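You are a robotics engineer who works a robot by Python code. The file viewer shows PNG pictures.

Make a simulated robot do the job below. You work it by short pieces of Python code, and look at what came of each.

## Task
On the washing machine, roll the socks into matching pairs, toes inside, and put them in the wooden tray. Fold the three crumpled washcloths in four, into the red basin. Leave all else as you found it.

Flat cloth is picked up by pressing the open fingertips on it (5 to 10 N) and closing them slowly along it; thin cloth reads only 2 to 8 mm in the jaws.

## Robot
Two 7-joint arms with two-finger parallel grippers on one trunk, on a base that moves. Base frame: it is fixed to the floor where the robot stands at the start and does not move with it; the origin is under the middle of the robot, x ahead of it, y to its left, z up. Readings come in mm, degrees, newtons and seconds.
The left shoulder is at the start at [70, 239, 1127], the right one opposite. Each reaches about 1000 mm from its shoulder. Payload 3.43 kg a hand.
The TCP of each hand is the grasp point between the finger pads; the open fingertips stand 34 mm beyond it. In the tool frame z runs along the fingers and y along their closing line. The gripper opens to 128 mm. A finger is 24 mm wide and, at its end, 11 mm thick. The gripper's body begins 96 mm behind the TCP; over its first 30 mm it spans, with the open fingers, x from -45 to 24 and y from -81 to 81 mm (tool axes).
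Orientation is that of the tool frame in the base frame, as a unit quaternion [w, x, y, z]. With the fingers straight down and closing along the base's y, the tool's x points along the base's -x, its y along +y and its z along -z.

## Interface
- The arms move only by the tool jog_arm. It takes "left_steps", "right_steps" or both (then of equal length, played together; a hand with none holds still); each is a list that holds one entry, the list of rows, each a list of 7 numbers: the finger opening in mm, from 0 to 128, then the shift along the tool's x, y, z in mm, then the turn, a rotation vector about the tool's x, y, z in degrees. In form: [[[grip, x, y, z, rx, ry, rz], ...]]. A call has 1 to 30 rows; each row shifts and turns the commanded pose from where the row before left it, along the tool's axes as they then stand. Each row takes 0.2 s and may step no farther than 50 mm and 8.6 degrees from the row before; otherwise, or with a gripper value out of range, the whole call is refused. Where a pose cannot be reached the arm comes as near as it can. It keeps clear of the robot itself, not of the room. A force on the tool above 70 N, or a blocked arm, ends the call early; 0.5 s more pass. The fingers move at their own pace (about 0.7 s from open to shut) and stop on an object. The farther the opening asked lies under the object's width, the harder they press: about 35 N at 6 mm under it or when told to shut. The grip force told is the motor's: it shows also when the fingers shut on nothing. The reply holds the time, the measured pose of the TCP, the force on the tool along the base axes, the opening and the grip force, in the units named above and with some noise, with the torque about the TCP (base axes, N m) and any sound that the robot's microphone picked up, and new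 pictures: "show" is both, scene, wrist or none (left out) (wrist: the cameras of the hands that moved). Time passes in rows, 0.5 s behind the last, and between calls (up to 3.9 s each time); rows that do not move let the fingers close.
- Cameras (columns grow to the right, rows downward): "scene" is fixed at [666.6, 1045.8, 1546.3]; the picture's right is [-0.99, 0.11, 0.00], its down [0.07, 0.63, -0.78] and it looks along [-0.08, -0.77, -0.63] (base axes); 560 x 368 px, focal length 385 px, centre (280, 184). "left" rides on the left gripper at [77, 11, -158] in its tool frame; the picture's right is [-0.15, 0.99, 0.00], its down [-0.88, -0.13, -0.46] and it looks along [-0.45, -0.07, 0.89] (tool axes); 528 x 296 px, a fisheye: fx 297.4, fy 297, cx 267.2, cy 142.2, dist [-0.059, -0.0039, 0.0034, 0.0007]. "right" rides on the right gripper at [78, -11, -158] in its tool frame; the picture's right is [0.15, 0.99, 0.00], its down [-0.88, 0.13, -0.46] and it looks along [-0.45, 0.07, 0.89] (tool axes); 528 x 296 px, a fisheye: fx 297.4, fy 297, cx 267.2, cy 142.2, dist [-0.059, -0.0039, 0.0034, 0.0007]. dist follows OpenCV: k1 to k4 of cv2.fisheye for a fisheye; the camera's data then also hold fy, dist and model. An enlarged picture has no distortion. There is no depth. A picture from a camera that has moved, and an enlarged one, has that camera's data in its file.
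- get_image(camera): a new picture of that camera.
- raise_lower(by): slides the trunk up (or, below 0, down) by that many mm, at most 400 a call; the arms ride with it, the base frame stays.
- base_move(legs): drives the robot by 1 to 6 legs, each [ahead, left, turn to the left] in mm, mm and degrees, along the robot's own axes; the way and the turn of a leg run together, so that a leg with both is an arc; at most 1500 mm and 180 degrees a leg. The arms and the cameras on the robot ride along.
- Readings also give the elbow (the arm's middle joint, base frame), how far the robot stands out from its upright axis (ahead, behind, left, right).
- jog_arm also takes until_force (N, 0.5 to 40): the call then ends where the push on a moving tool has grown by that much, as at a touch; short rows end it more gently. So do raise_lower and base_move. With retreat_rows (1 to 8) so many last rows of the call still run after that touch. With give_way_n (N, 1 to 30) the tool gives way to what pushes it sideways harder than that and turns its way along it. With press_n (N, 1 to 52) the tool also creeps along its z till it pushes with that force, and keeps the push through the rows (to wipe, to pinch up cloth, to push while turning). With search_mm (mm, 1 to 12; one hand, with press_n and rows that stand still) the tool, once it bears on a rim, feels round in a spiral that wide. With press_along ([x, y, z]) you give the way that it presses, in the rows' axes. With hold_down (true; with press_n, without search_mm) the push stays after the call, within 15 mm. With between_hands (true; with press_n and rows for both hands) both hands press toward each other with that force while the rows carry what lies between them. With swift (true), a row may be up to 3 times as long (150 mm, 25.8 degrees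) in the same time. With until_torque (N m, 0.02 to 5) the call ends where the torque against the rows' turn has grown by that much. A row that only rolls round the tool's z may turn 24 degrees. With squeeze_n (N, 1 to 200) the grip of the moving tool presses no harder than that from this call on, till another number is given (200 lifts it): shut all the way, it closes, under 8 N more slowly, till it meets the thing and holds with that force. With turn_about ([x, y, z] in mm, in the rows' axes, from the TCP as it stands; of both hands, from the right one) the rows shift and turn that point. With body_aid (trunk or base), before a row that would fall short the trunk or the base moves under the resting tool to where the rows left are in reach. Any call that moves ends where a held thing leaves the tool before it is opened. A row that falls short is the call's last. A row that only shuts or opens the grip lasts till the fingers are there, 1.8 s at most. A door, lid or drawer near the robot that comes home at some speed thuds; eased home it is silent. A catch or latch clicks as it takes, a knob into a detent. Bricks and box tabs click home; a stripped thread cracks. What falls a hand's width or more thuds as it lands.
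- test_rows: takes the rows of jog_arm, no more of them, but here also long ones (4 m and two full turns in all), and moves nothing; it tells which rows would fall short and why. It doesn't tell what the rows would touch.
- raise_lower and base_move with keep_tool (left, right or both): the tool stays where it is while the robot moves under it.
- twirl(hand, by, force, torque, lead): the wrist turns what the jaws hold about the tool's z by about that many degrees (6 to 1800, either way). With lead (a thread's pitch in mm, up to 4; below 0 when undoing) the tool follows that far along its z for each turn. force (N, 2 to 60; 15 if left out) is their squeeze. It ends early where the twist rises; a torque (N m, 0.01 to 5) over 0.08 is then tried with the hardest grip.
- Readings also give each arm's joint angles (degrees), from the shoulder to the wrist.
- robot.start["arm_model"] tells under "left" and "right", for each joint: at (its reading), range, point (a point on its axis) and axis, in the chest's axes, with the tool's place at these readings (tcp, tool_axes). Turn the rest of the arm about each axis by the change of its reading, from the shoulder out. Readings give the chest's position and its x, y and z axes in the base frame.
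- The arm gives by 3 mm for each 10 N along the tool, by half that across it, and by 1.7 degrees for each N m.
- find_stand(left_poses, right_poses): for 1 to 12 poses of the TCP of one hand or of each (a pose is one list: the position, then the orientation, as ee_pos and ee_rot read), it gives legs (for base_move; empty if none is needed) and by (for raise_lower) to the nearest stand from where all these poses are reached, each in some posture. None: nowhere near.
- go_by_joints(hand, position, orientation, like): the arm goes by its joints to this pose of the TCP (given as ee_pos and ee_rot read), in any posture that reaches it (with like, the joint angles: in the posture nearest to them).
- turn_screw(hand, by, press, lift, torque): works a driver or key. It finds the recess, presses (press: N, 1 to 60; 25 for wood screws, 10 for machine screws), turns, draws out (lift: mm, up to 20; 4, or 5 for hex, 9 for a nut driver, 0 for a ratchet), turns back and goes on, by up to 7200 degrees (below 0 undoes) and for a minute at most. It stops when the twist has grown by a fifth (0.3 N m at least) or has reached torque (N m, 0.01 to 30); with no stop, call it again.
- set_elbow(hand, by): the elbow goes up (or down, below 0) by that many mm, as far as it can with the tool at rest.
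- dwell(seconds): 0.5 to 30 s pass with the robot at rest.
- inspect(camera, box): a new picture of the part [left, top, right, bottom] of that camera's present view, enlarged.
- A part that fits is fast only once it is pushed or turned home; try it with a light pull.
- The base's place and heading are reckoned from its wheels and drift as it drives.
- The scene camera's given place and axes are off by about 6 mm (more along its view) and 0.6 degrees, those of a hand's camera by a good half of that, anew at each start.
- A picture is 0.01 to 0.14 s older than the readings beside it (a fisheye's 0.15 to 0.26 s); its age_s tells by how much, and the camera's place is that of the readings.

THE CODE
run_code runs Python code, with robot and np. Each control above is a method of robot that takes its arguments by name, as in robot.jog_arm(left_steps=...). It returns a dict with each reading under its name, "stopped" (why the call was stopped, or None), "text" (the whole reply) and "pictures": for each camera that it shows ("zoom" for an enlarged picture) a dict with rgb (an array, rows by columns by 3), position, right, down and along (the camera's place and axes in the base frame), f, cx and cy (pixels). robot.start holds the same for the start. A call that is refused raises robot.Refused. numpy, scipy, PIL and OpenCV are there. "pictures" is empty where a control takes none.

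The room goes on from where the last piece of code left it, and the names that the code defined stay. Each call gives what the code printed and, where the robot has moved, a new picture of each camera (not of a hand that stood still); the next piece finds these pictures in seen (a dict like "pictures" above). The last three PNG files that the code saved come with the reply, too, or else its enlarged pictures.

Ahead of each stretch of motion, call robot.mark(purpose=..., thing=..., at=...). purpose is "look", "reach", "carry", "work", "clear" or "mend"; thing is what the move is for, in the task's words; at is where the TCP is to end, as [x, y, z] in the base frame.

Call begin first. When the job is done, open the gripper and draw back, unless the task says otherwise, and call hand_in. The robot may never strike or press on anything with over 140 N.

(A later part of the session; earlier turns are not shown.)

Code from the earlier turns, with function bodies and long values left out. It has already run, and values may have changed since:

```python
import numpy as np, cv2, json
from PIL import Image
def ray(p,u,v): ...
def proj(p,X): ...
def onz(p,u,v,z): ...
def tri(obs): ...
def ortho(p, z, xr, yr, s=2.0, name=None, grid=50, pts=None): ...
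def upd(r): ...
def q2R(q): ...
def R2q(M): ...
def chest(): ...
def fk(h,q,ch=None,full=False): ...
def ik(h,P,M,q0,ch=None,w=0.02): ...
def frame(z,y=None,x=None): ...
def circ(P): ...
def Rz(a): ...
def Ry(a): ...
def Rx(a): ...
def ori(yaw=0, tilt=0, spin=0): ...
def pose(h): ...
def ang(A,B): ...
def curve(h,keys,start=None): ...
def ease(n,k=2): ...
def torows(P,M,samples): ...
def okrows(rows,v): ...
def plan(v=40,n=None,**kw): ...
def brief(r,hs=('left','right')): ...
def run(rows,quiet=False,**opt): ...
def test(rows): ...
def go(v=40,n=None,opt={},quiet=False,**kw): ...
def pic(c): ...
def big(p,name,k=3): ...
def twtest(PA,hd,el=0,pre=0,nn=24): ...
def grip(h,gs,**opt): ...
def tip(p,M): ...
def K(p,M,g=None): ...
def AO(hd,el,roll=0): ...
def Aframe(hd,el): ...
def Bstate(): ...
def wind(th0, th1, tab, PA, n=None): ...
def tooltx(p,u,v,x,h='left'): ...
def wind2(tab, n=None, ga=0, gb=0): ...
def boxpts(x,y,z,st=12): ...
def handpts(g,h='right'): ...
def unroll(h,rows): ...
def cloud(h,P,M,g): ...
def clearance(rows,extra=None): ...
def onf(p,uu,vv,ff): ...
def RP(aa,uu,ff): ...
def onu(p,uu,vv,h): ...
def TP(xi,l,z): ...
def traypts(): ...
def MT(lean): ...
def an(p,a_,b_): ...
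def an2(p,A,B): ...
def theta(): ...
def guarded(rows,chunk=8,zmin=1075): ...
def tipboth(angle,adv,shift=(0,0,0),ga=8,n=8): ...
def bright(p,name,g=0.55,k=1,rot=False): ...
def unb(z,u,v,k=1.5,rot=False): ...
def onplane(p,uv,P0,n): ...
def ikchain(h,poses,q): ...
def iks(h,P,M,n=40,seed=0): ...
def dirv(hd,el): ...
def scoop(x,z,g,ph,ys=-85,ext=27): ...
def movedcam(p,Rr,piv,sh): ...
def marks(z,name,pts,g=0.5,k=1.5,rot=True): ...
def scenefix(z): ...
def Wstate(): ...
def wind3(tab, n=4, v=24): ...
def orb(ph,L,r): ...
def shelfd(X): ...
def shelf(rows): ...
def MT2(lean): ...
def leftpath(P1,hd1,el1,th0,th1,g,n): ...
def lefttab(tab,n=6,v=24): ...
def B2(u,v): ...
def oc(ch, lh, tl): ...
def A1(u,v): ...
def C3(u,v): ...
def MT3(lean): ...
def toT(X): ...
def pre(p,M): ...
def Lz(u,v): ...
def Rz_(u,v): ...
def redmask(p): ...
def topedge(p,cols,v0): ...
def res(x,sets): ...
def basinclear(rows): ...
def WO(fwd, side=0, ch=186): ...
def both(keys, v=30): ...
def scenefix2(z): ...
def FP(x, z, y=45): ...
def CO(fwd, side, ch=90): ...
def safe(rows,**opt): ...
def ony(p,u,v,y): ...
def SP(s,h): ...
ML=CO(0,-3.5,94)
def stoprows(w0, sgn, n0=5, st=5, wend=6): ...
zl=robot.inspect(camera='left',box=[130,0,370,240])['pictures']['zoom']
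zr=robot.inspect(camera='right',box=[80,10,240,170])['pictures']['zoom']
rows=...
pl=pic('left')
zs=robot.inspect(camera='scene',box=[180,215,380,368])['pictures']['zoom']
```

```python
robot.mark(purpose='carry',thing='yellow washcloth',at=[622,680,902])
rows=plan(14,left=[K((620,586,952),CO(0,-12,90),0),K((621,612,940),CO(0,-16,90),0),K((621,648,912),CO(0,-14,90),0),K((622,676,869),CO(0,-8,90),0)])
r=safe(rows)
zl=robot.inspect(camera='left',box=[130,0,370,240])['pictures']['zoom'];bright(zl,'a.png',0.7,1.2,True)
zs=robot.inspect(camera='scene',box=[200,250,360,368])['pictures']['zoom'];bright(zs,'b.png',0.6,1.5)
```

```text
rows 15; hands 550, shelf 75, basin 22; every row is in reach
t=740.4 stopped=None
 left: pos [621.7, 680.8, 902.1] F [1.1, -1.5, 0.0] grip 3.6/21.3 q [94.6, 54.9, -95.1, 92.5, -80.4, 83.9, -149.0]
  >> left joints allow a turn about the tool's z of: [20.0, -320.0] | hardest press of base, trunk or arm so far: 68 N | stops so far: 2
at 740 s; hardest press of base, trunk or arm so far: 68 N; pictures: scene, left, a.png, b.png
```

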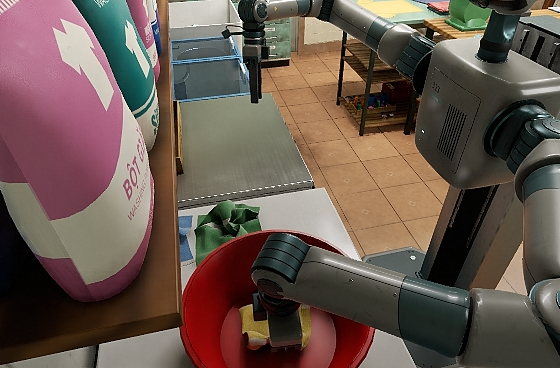

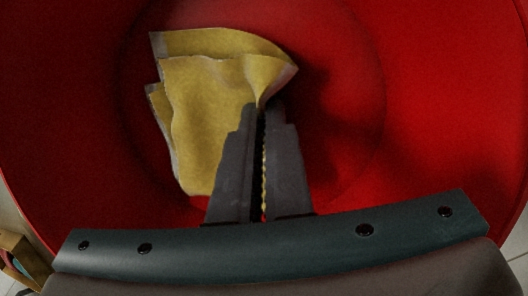

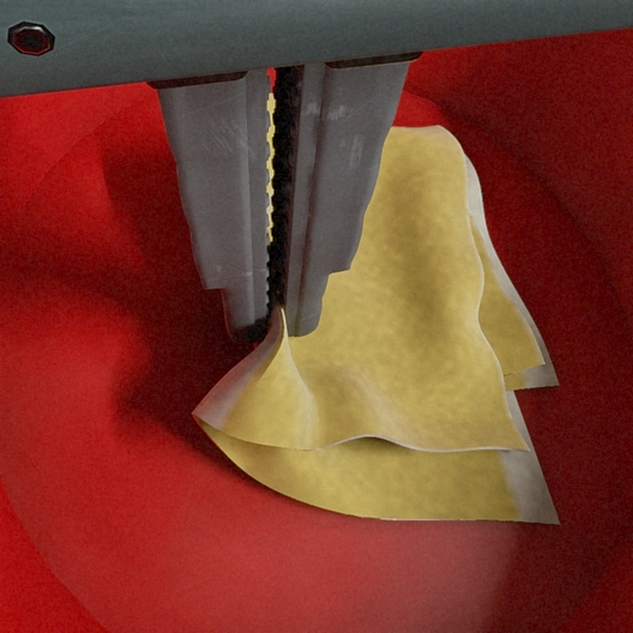

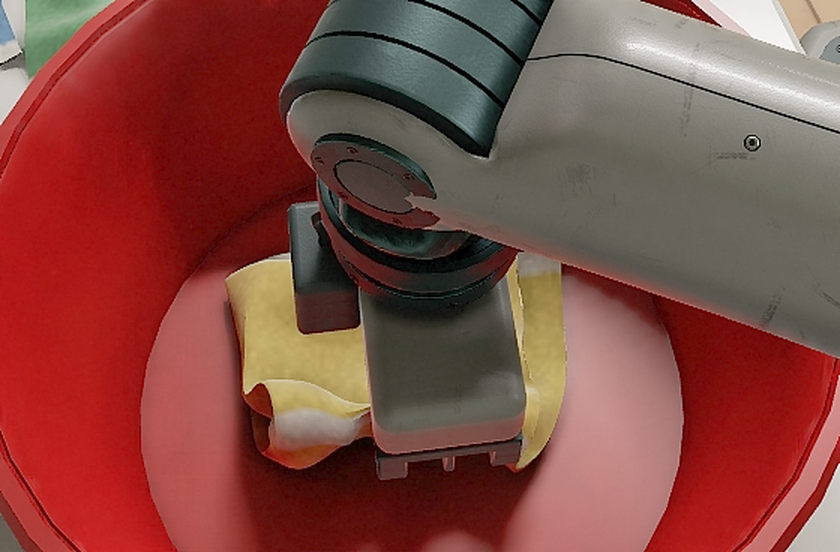

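```python
robot.mark(purpose='clear',thing='yellow washcloth',at=[615,560,1060])
rows=plan(32,left=[K((622,686,870),CO(0,-5,90),24),K((622,696,878),CO(0,-2,90),46),K((621,692,930),CO(0,0,90),48),K((618,640,1010),CO(0,0,92),48),K((612,560,1030),CO(4,0,96),48)])
r=safe(rows)
pl=pic('left');ortho(pl,860,(470,770),(490,800),2.5,'a.png')
zs=robot.inspect(camera='scene',box=[200,250,360,368])['pictures']['zoom'];bright(zs,'b.png',0.6,1.5)
zg=robot.inspect(camera='left',box=[20,60,220,260])['pictures']['zoom'];ortho(zg,854,(560,900),(220,520),3,'c.png')
```

```text
rows 10; hands 516, shelf 68, basin 22; every row is in reach
t=743.0 stopped=None
 left: pos [610.3, 558.4, 1064.1] F [1.1, 0.0, -0.5] grip 47.2/0.1 q [110.6, 42.5, -92.7, 100.4, -76.5, 96.3, -121.9]
  >> left joints allow a turn about the tool's z of: [50.0, -310.0] | hardest press of base, trunk or arm so far: 68 N | stops so far: 2
at 743 s; hardest press of base, trunk or arm so far: 68 N; pictures: scene, left, a.png, b.png, c.png
```

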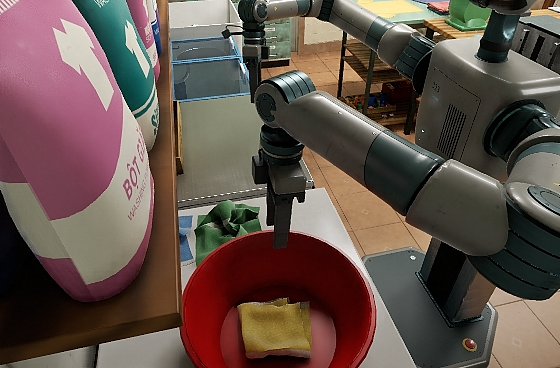

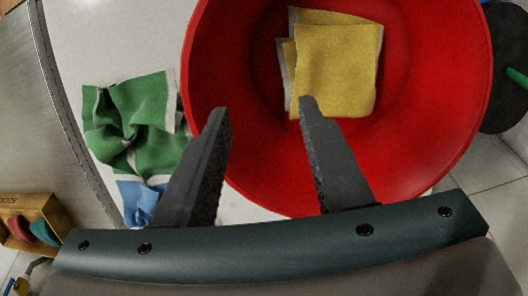

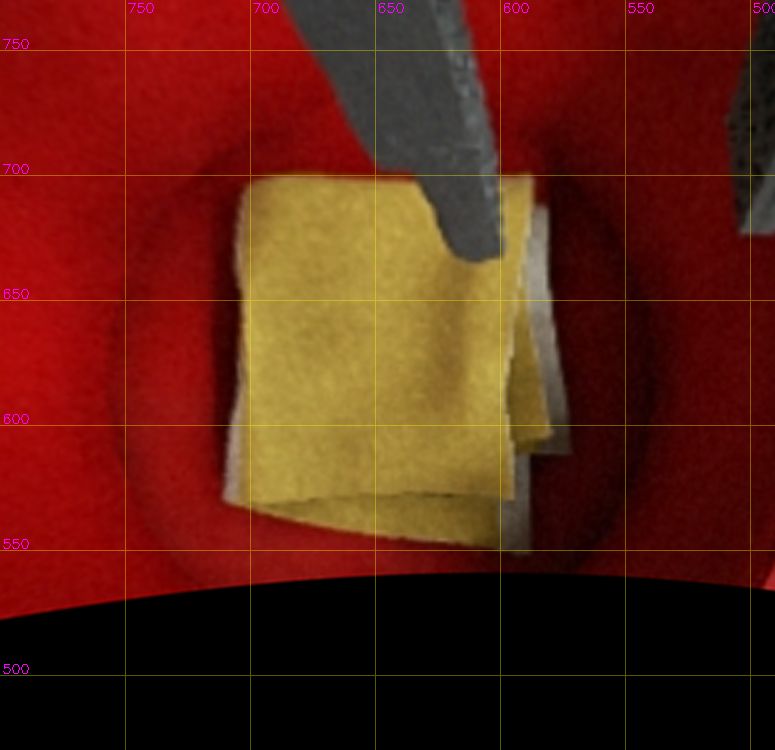

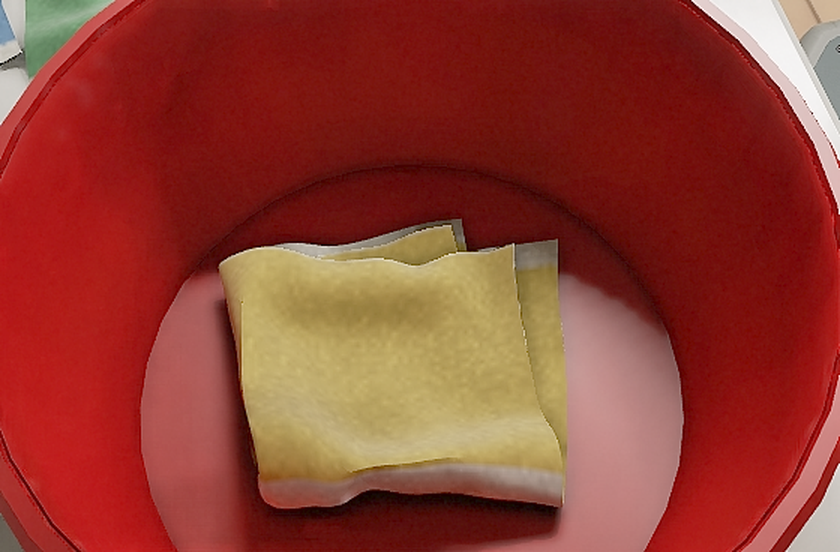

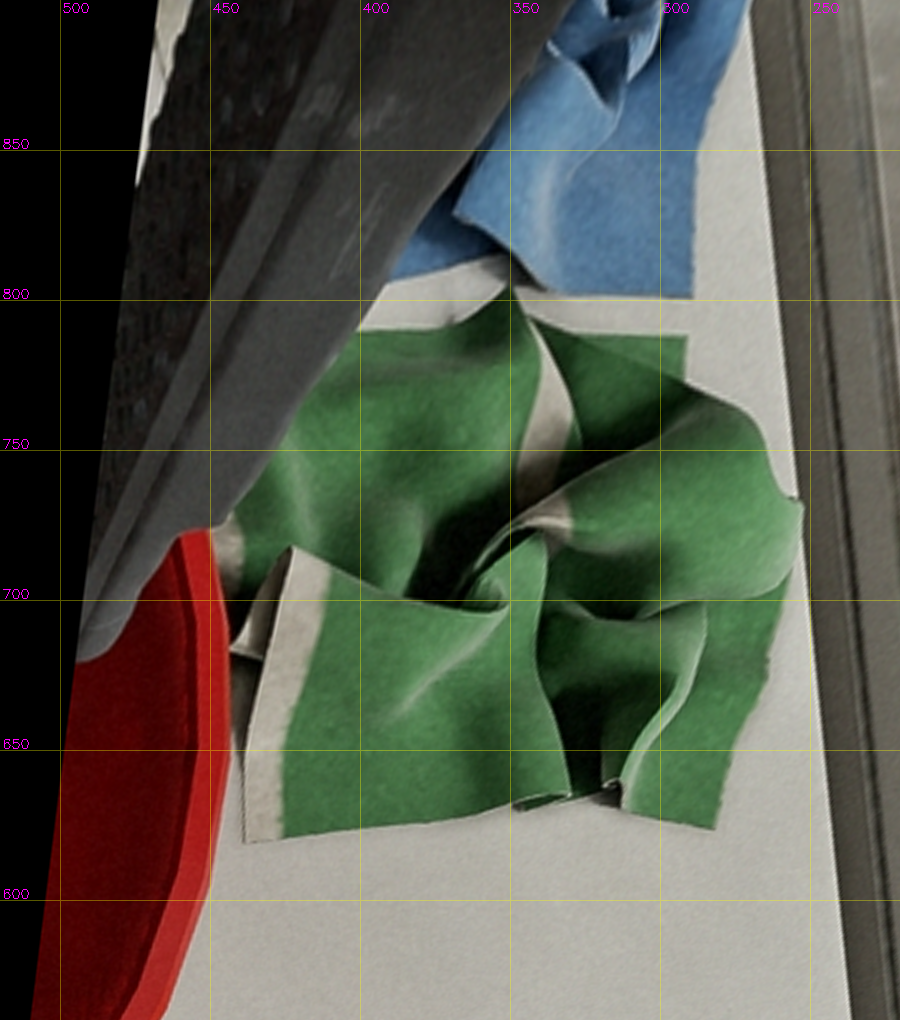

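```python
robot.mark(purpose='reach',thing='green washcloth',at=[640,290,935])
rows=plan(42,left=[K((625,480,1015),WO(2,0,140),46),K((640,425,940),WO(0,-1,186),46)],
 right=[K((610,100,970),oc(215,95,14),46),K((640,296,900),WO(0,14,176),46)])
print([x[0] for x in clearance(rows)])
r=safe(rows)
if r:
    zr=robot.inspect(camera='right',box=[140,0,400,260])['pictures']['zoom'];bright(zr,'a.png',0.7,1.2)
    zl=robot.inspect(camera='left',box=[140,0,400,260])['pictures']['zoom'];bright(zl,'b.png',0.7,1.2)
    Image.fromarray(np.hstack([ortho(zl,852,(580,720),(340,480),4,grid=20),ortho(zr,852,(580,720),(230,370),4,grid=20)])).save('c.png')
```

```text
[496, 459, 408, 361, 319, 281, 236, 190, 146, 104, 63, 34, 20]
rows 13; hands 20, shelf 72, basin 15; every row is in reach
t=746.2 stopped=None
 left: pos [639.2, 425.7, 973.8] F [1.2, -0.3, -0.1] grip 47.2/0.1 q [107.6, 26.3, -102.9, 95.2, -74.4, 82.9, -24.0]
 right: pos [638.3, 288.5, 933.2] F [-0.3, 0.0, 1.6] grip 44.2/0.0 q [110.4, 24.0, -113.2, 100.9, -71.2, 58.9, 169.5]
  >> left joints allow a turn about the tool's z of: [150.0, -220.0] | right joints allow a turn about the tool's z of: [30.0, -340.0] | hardest press of base, trunk or arm so far: 68 N | stops so far: 2
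at 746 s; hardest press of base, trunk or arm so far: 68 N; pictures: scene, right, left, a.png, b.png, c.png
```

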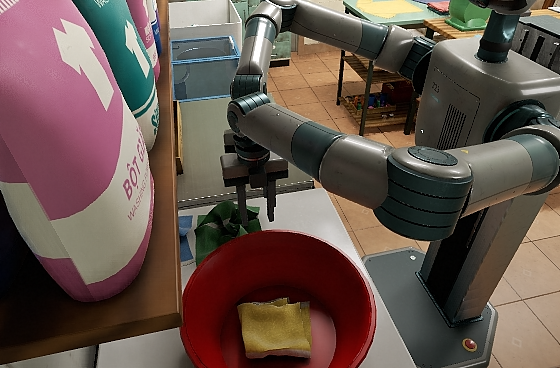

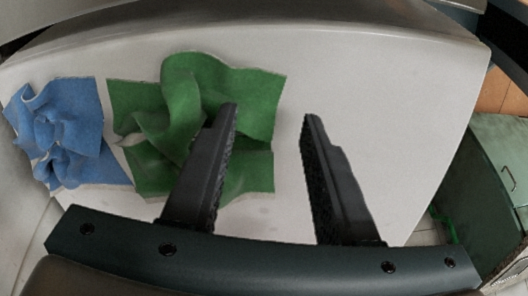

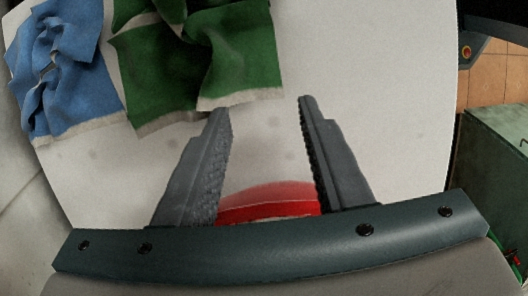

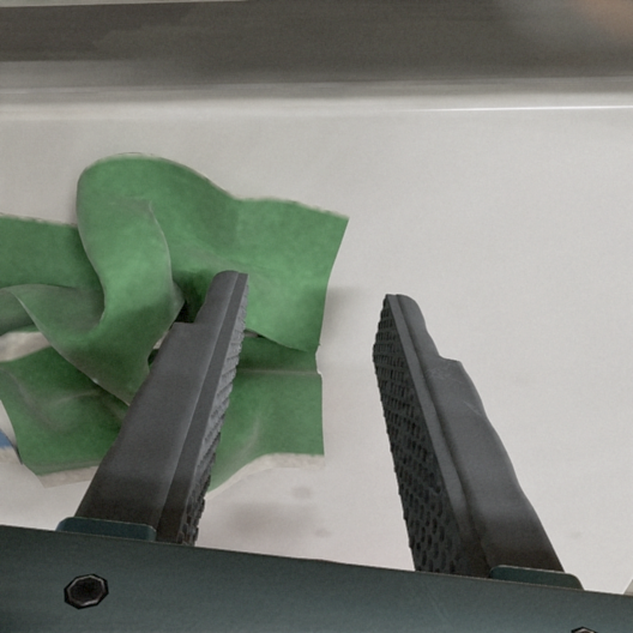

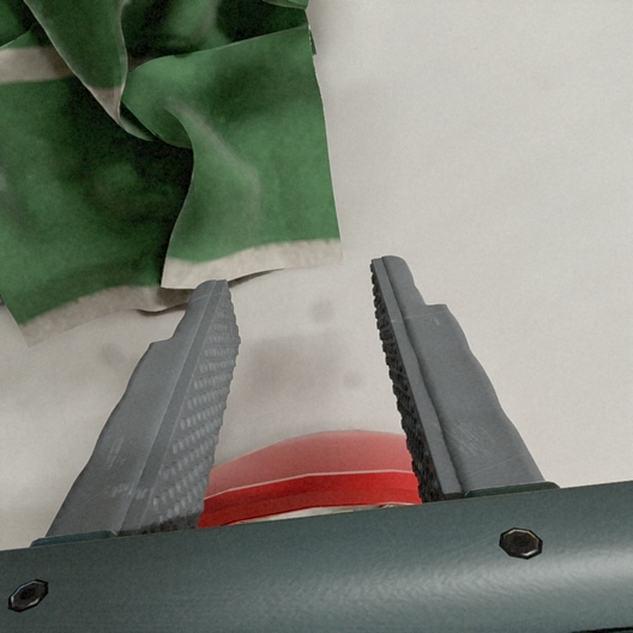

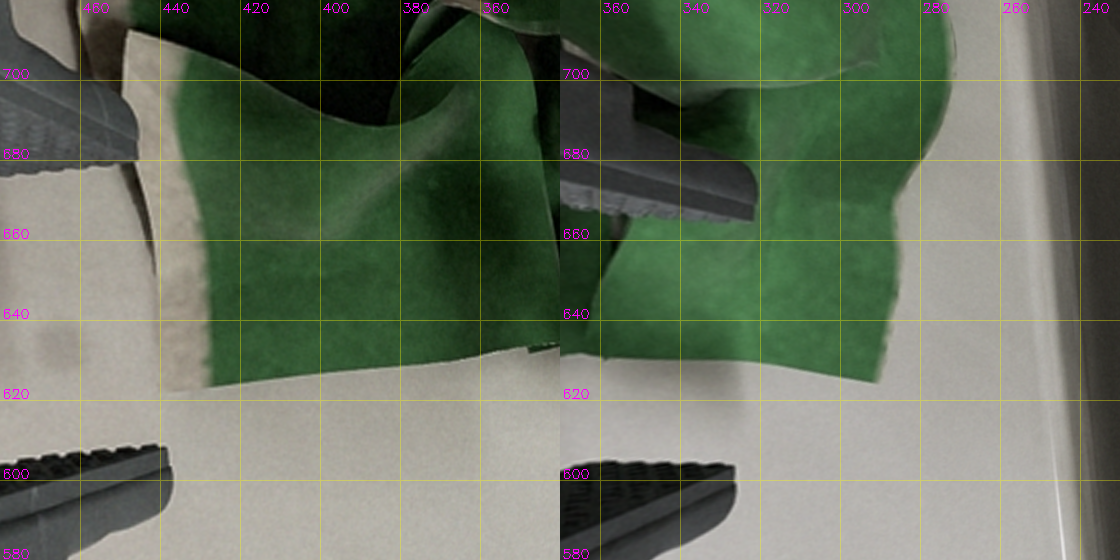

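```python
z1=robot.inspect(camera='left',box=[170,45,300,135])['pictures']['zoom'];bright(z1,'a.png',0.55,2)
z2=robot.inspect(camera='right',box=[200,50,310,200])['pictures']['zoom'];bright(z2,'b.png',0.55,1.5)
ortho(zg,854,(600,740),(380,470),6,'c.png',grid=20)
```

```text
at 746 s; hardest press of base, trunk or arm so far: 68 N; pictures: a.png, b.png, c.png
```

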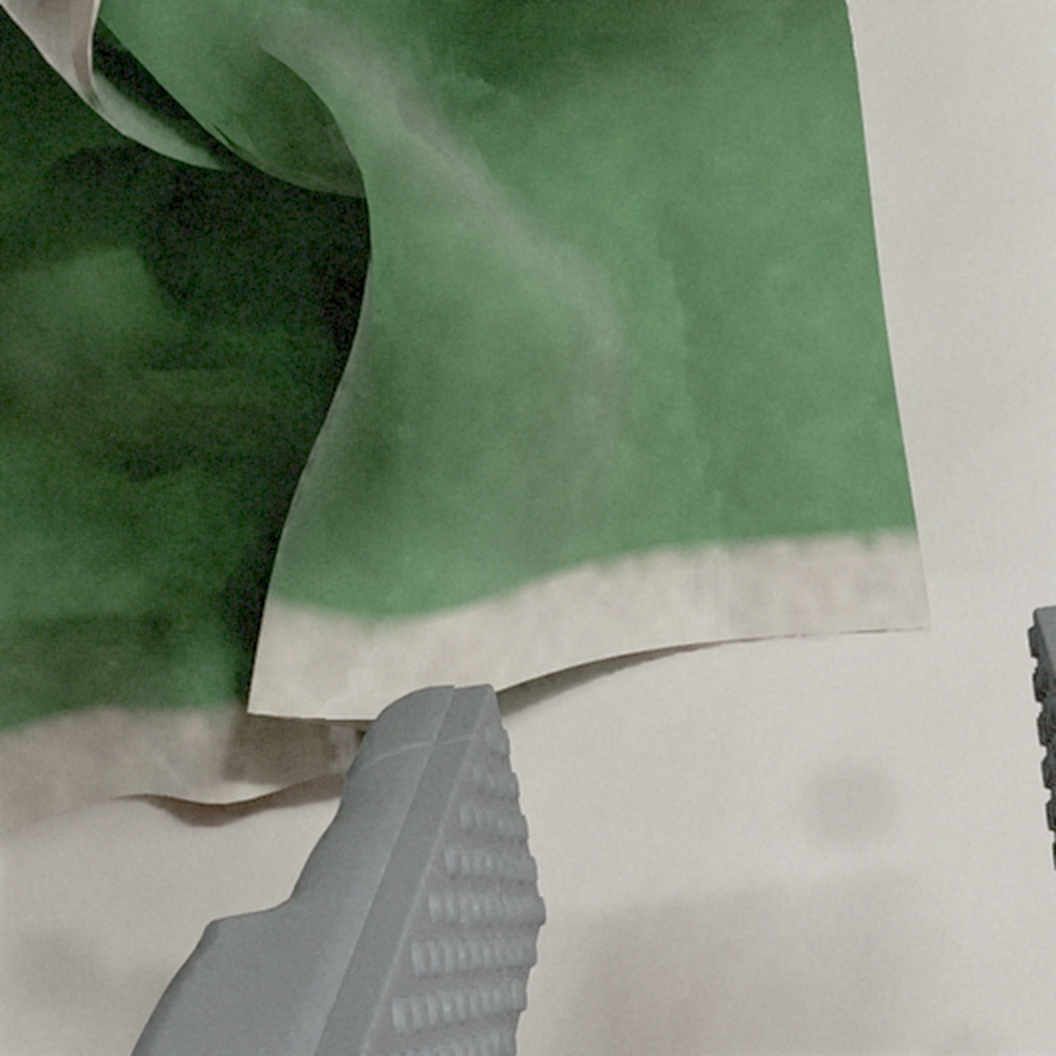

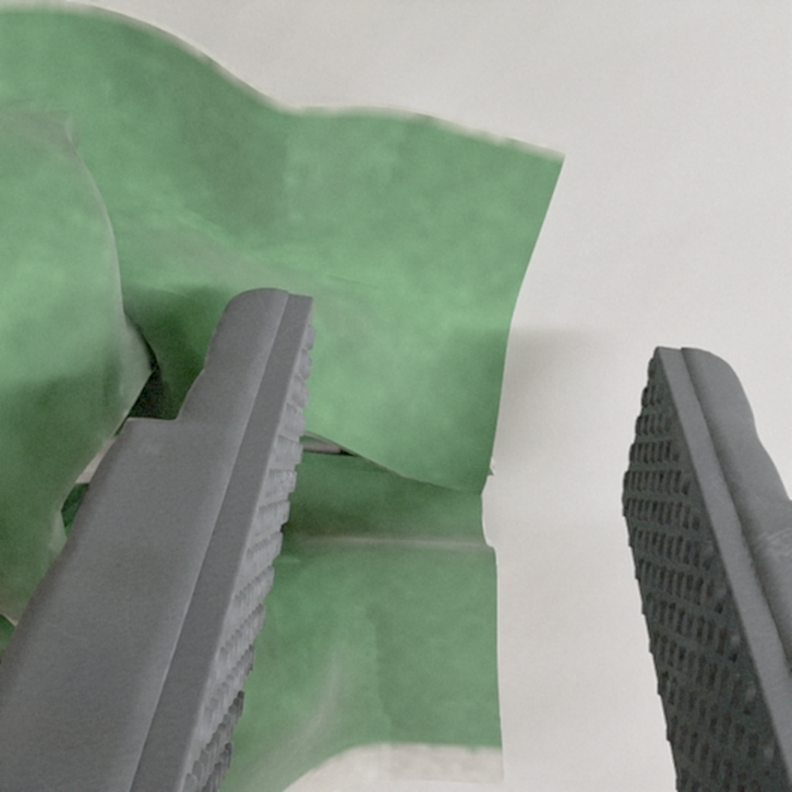

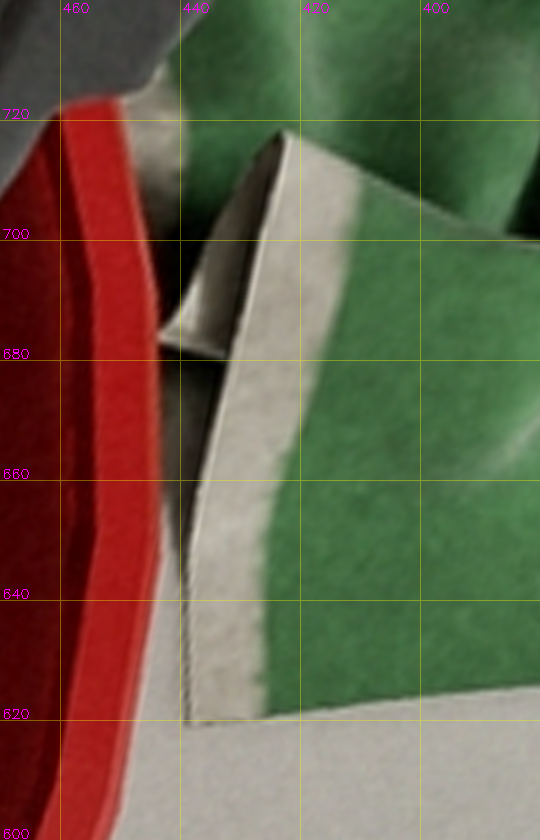

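```python
robot.mark(purpose='reach',thing='green washcloth',at=[652,302,887])
MR=WO(0,14,180)
rows=plan(20,right=[K((652,310,856),MR,42)],left=[K((645,428,945),WO(0,-1,186),42)])
print([x[0] for x in clearance(rows)])
r=safe(rows)
if r:
    r=grip('right',[42]*5+[36,29,22,15,0,0,0],press_n=7,squeeze_n=25)
    zr=robot.inspect(camera='right',box=[170,20,370,220])['pictures']['zoom'];bright(zr,'a.png',0.7,1.2)
```

```text
[22, 19, 28, 31]
rows 4; hands 19, shelf 81, basin 39; every row is in reach
t=747.7 stopped=None
 right: pos [652.1, 301.6, 888.1] F [-0.8, 0.0, 0.4] grip 41.2/0.0 q [105.5, 21.6, -114.0, 96.8, -73.6, 57.1, 164.6]
 left: pos [645.1, 428.8, 978.9] F [1.3, -0.7, -0.6] grip 41.2/0.1 q [107.8, 26.4, -102.7, 94.2, -74.3, 83.3, -24.9]
  >> left joints allow a turn about the tool's z of: [150.0, -220.0] | right joints allow a turn about the tool's z of: [10.0, -330.0] | hardest press of base, trunk or arm so far: 68 N | stops so far: 2
t=751.9 stopped=None
 right: pos [652.0, 302.9, 887.2] F [-0.4, -0.2, 6.0] grip 2.3/21.8 q [105.3, 21.4, -113.9, 96.4, -73.4, 57.2, 164.4]
  >> right joints allow a turn about the tool's z of: [10.0, -330.0] | hardest press of base, trunk or arm so far: 68 N | stops so far: 2
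at 752 s; hardest press of base, trunk or arm so far: 68 N; pictures: scene, right, left, a.png
```

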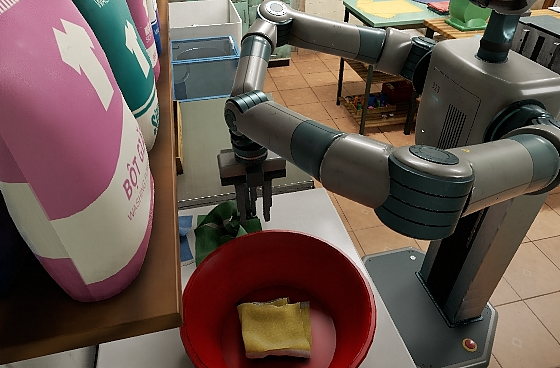

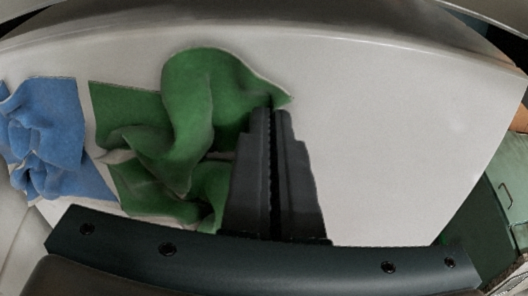

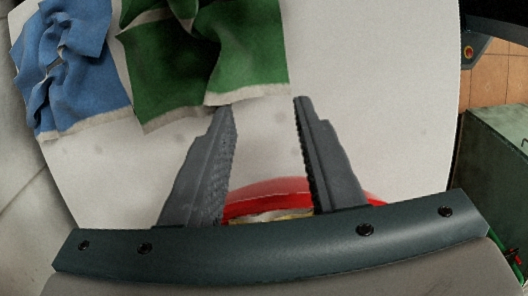

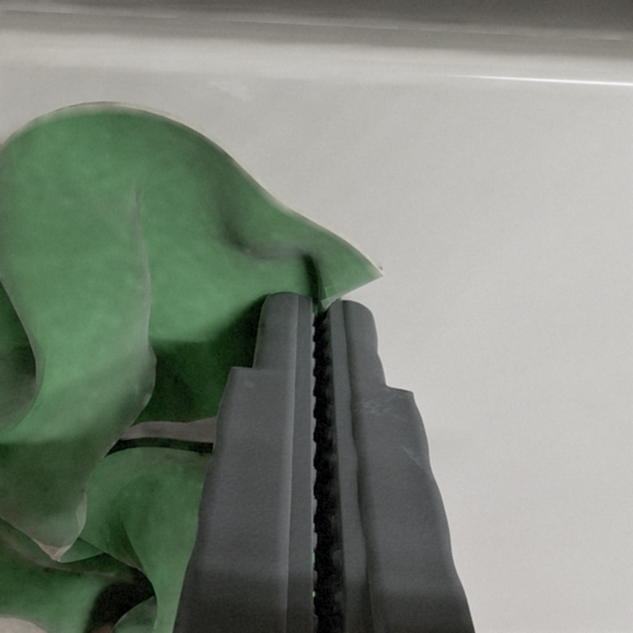

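```python
robot.mark(purpose='reach',thing='green washcloth',at=[648,420,912])
rows=plan(25,right=[K((651,288,866),WO(0,14,182),0),K((650,270,870),WO(0,13,184),0)],left=[K((647,424,912),WO(0,-1,186),42),K((648,420,878),WO(0,-1,186),42)])
print([x[0] for x in clearance(rows)])
r=safe(rows)
if r:
    zl=robot.inspect(camera='left',box=[160,0,360,200])['pictures']['zoom'];bright(zl,'b.png',0.7,1.2)
    ortho(zl,852,(580,720),(340,480),5,'c.png',grid=20)
```

```text
[27, 29, 32, 32]
rows 4; hands 27, shelf 82, basin 34; every row is in reach
t=753.4 stopped=None
 right: pos [650.9, 261.8, 900.3] F [0.7, 0.6, 0.0] grip 2.3/21.8 q [106.6, 26.1, -113.5, 99.0, -72.5, 60.2, 157.7]
 left: pos [648.0, 420.8, 911.4] F [1.2, -0.7, -0.1] grip 41.2/0.1 q [102.9, 25.2, -105.8, 94.7, -78.9, 77.9, -22.9]
  >> left joints allow a turn about the tool's z of: [150.0, -210.0] | right joints allow a turn about the tool's z of: [40.0, -330.0] | hardest press of base, trunk or arm so far: 68 N | stops so far: 2
at 753 s; hardest press of base, trunk or arm so far: 68 N; pictures: scene, right, left, b.png, c.png
```

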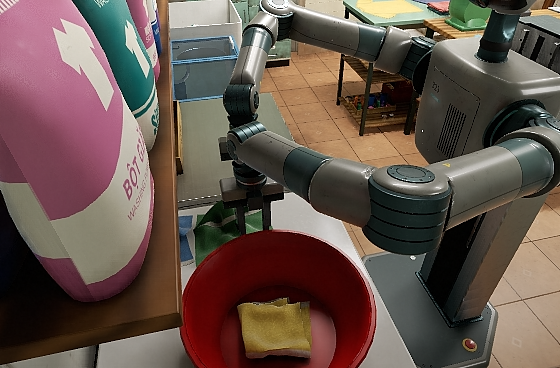

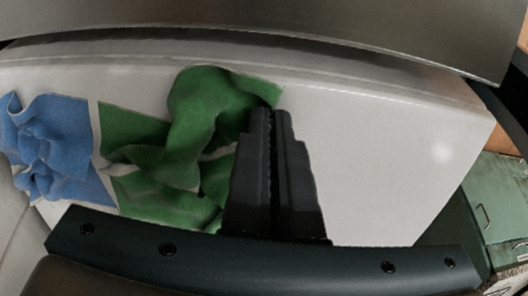

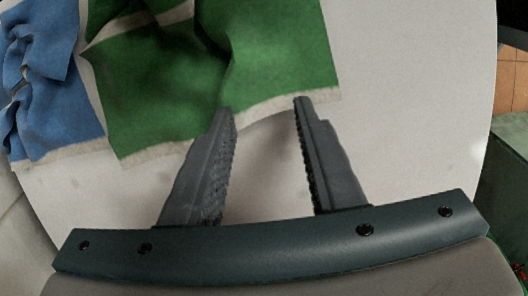

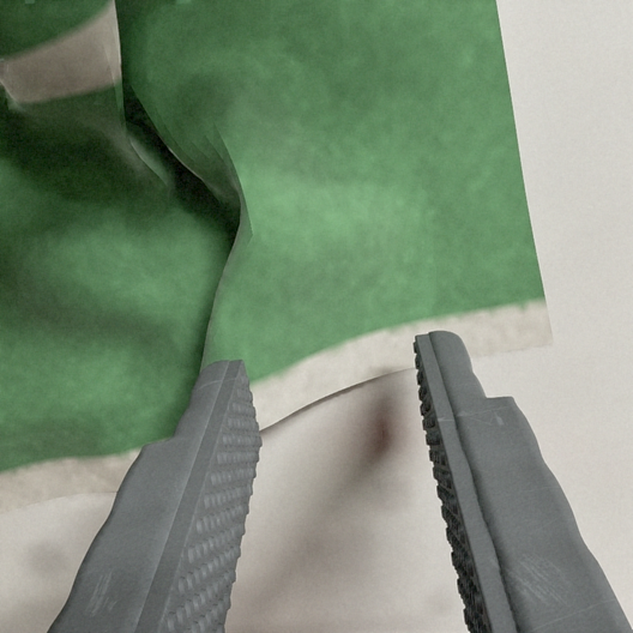

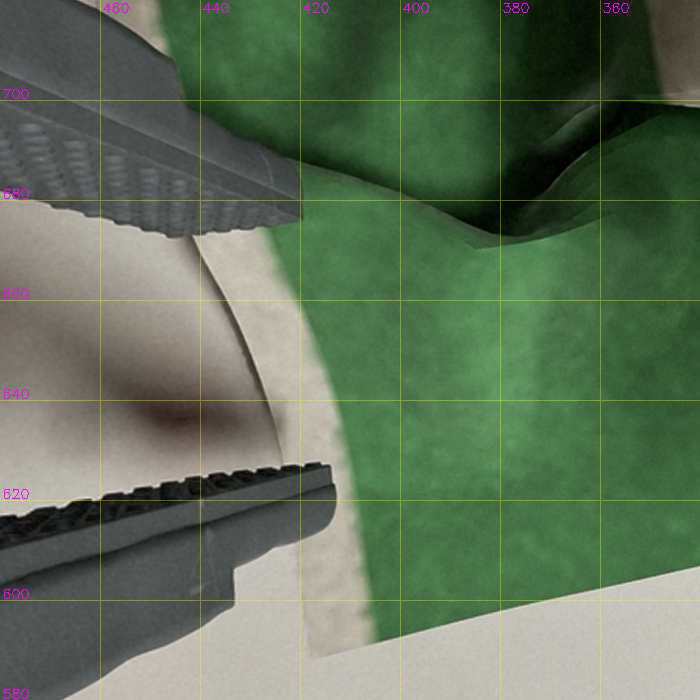

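```python
robot.mark(purpose='reach',thing='green washcloth',at=[618,404,886])
ML=WO(0,-1,190)
rows=plan(20,left=[K((625,409,880),ML,42),K((618,404,856),ML,42)],right=[K((640,258,872),WO(0,13,185),0),K((636,254,872),WO(0,13,186),0)])
print([x[0] for x in clearance(rows)])
r=safe(rows)
if r:
    zl=robot.inspect(camera='left',box=[160,0,360,200])['pictures']['zoom'];bright(zl,'b.png',0.7,1.2)
    ortho(zl,852,(560,700),(330,470),5,'c.png',grid=20)
```

```text
[30, 28, 30]
rows 3; hands 28, shelf 117, basin 25; every row is in reach
t=754.7 stopped=None
 left: pos [617.5, 404.1, 890.1] F [1.2, -0.3, -0.1] grip 41.2/0.0 q [102.0, 24.8, -106.8, 100.8, -81.5, 76.0, -12.8]
 right: pos [637.0, 246.8, 905.5] F [1.2, 0.8, 0.3] grip 2.3/21.3 q [107.4, 28.6, -113.4, 102.2, -72.4, 60.6, 156.8]
  >> left joints allow a turn about the tool's z of: [160.0, -200.0] | right joints allow a turn about the tool's z of: [40.0, -330.0] | hardest press of base, trunk or arm so far: 68 N | stops so far: 2
at 755 s; hardest press of base, trunk or arm so far: 68 N; pictures: scene, right, left, b.png, c.png
```

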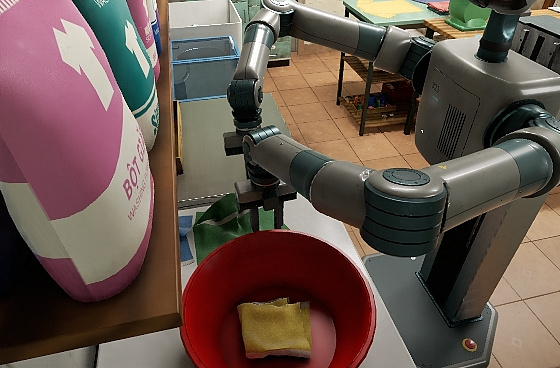

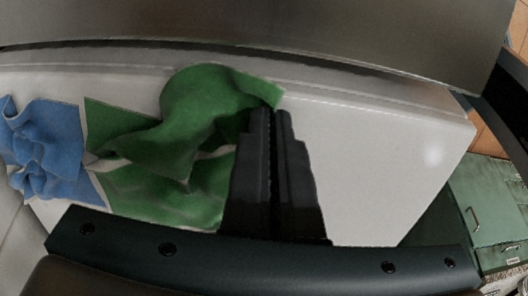

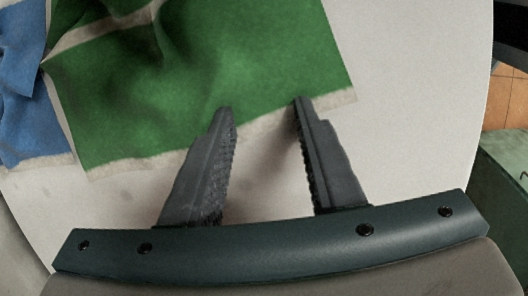

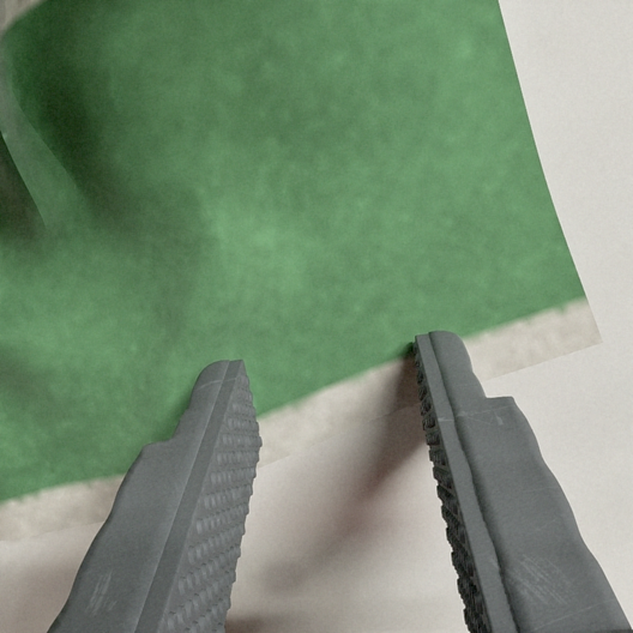

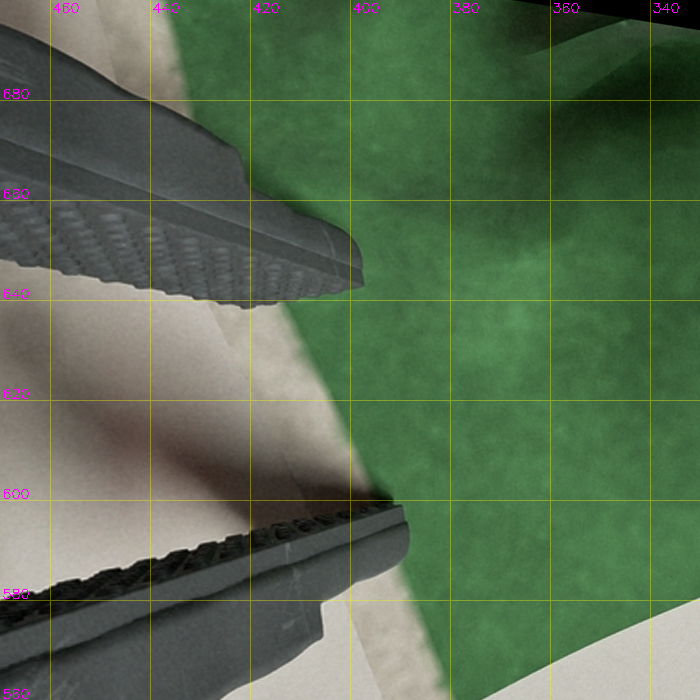

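```python
cn=onz(zl,*unb(zl,601,343,1.2),852);e1=onz(zl,*unb(zl,530,120,1.2),852);e2=onz(zl,*unb(zl,260,470,1.2),852)
print(cn.round(1),e1.round(1),e2.round(1))
a1=np.degrees(np.arctan2(*(e1-cn)[[1,0]]));a2=np.degrees(np.arctan2(*(e2-cn)[[1,0]]));print(a1,a2)
hd=22
c=cn+dirv(hd-90,0)*20+dirv(hd,0)*25;print(c)
for lean in(13,18,22):
    rows=plan(20,left=[K((616,403,880),WO(0,-1,191),42),K((c[0]+5,c[1]+3,882),WO(0,-1,180+hd-2),42),K((c[0],c[1],856),WO(0,-1,180+hd),42)],right=[K((636,254,872),WO(0,lean,186),0)])
    print(lean,[x[0] for x in clearance(rows)],basinclear(rows)['left'])
```

```text
[552.2 390.1 852. ] [576.9 338.7 852. ] [639.1 428.9 852. ]
-64.28815179772306 24.015213378254884
[582.82235636 380.96878414 852.        ]
13 [28, 29, 22, 16, 10, 9] [31, 41, 42, 43, 32, 25]
18 [30, 33, 28, 23, 22, 23] [31, 41, 42, 43, 32, 25]
22 [31, 36, 34, 31, 33, 34] [31, 41, 42, 43, 32, 25]
at 755 s; hardest press of base, trunk or arm so far: 68 N; pictures: none, as the robot has not moved
```

```python
robot.mark(purpose='mend',thing='green washcloth',at=[583,381,888])
ML=WO(0,-1,202)
P,M=pose('right');tr=P+34*M[:,2]
rows=plan(20,left=[K((616,403,878),WO(0,-1,191),42),K((c[0]+5,c[1]+3,880),WO(0,-1,200),42),K((c[0],c[1],856),ML,42)],right=[K(tr,WO(0,20,186),0)])
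r=safe(rows)
if r:
    zl=robot.inspect(camera='left',box=[160,0,360,200])['pictures']['zoom'];bright(zl,'b.png',0.7,1.2)
    ortho(zl,852,(520,660),(310,450),5,'c.png',grid=20)
```

```text
rows 6; hands 26, shelf 133, basin 25; every row is in reach
t=756.4 stopped=None
 left: pos [582.8, 381.8, 889.9] F [1.2, -0.6, -0.1] grip 41.2/0.1 q [103.3, 24.1, -107.7, 107.1, -81.8, 73.6, 5.9]
 right: pos [637.4, 242.6, 904.5] F [1.4, 0.9, 0.0] grip 2.3/21.4 q [105.1, 32.9, -111.3, 103.6, -71.8, 56.5, 153.2]
  >> left joints allow a turn about the tool's z of: [170.0, -170.0] | right joints allow a turn about the tool's z of: [40.0, -330.0] | hardest press of base, trunk or arm so far: 68 N | stops so far: 2
at 756 s; hardest press of base, trunk or arm so far: 68 N; pictures: scene, right, left, b.png, c.png
```

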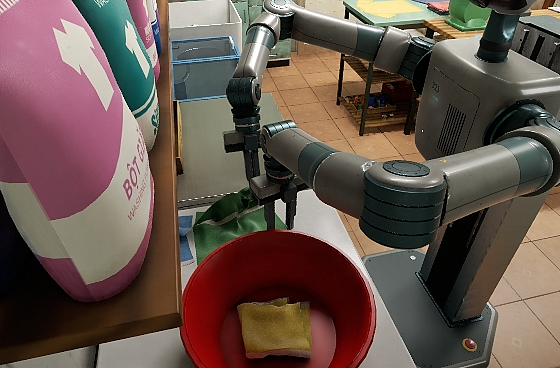

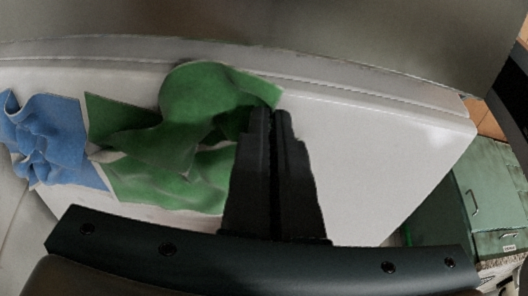

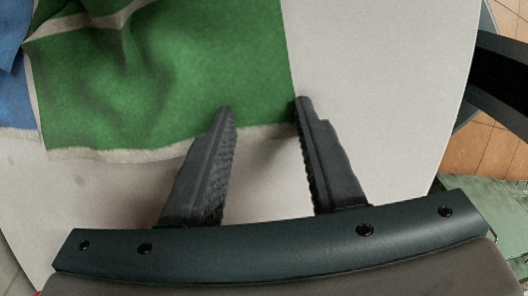

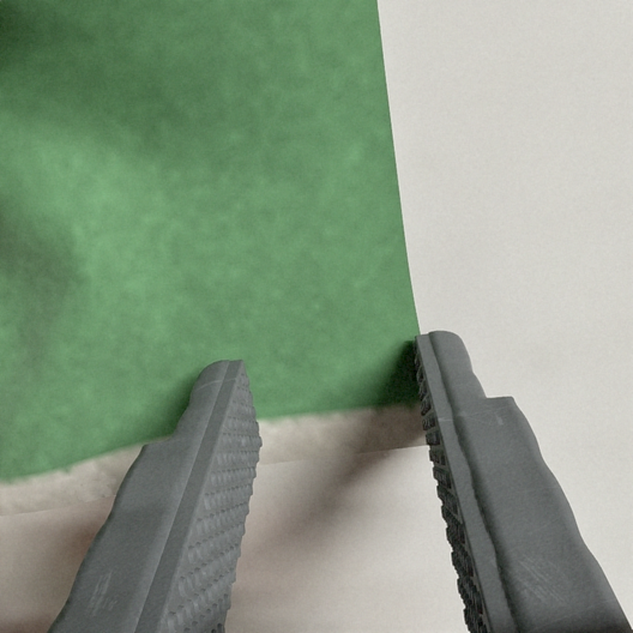

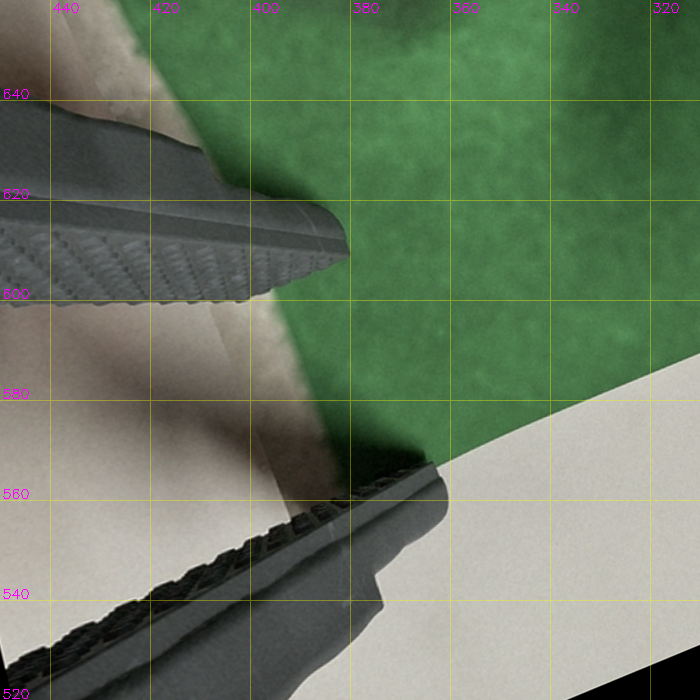

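```python
robot.mark(purpose='reach',thing='green washcloth',at=[584,382,886])
rows=[[42,0,-2,1,0,0,0]]+[[g,0,0,0,0,0,0] for g in [42]*5+[36,29,22,15,0,0,0]]
r=run({'left':rows},press_n=7,squeeze_n=25)
zl=robot.inspect(camera='left',box=[160,0,360,200])['pictures']['zoom'];bright(zl,'b.png',0.7,1.2)
```

```text
t=760.4 stopped=None
 left: pos [585.3, 382.0, 885.5] F [1.4, -0.3, 6.9] grip 2.6/21.6 q [102.8, 24.0, -107.8, 106.8, -82.7, 73.5, 6.1]
  >> left joints allow a turn about the tool's z of: [170.0, -170.0] | hardest press of base, trunk or arm so far: 68 N | stops so far: 2
at 760 s; hardest press of base, trunk or arm so far: 68 N; pictures: scene, left, b.png
```

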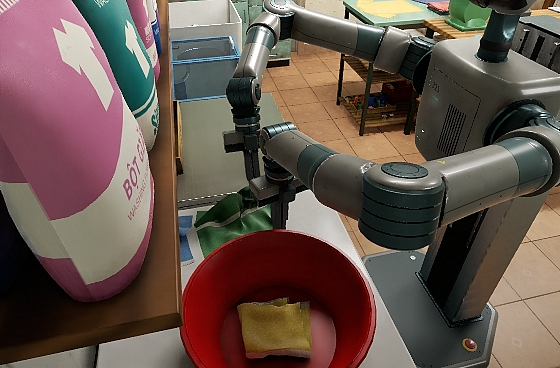

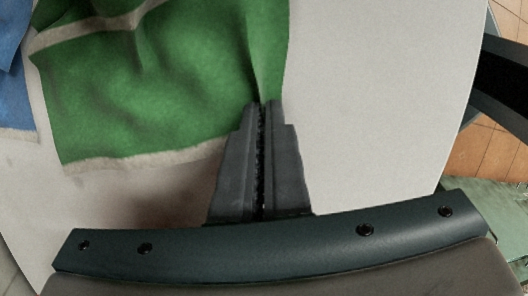

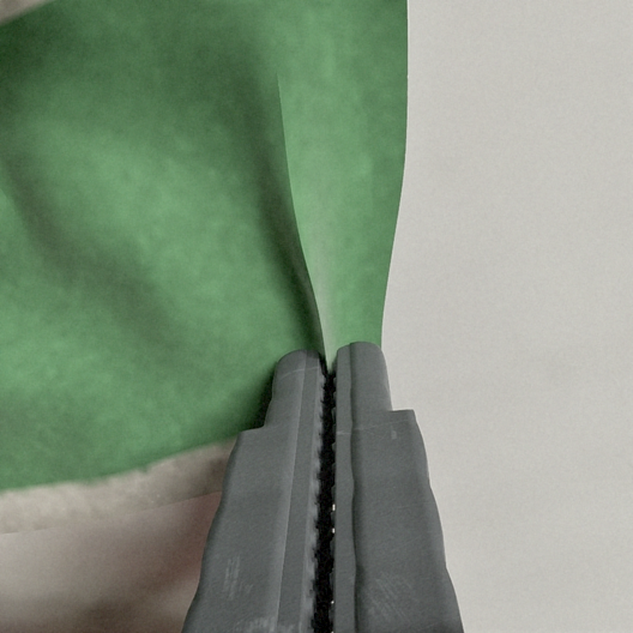

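```python
robot.mark(purpose='carry',thing='green washcloth',at=[552,135,1125])
rows=both([((604,305,915),158,18,0,-1,17,0),((585,265,1015),182,12,0,-1,13,0),((568,160,1092),188,8,0,-1,10,0),(FP(562,1092),190,6,0,-1,8,0)],v=36)
r=safe(rows)
if r:
    zs=robot.inspect(camera='scene',box=[200,40,340,200])['pictures']['zoom'];bright(zs,'a.png',0.7,1.8)
    pl=pic('left');pr=pic('right');bright(pl,'b.png',0.7,2);bright(pr,'c.png',0.7,2)
```

```text
rows 13; hands 34, shelf 115, basin 30; every row is in reach
t=763.6 stopped=None
 left: pos [550.8, 133.6, 1123.3] F [2.2, -6.8, -0.1] grip 2.6/22.2 q [119.5, -6.0, -91.1, 78.3, -59.9, 90.3, -6.0]
 right: pos [571.7, -56.8, 1125.4] F [0.3, 7.1, 0.4] grip 2.3/21.4 q [132.4, 62.6, -108.4, 106.7, -60.0, 97.4, 134.8]
  >> left joints allow a turn about the tool's z of: [170.0, -190.0] | right joints allow a turn about the tool's z of: [40.0, -310.0] | hardest press of base, trunk or arm so far: 68 N | stops so far: 2
at 764 s; hardest press of base, trunk or arm so far: 68 N; pictures: scene, right, left, a.png, b.png, c.png
```

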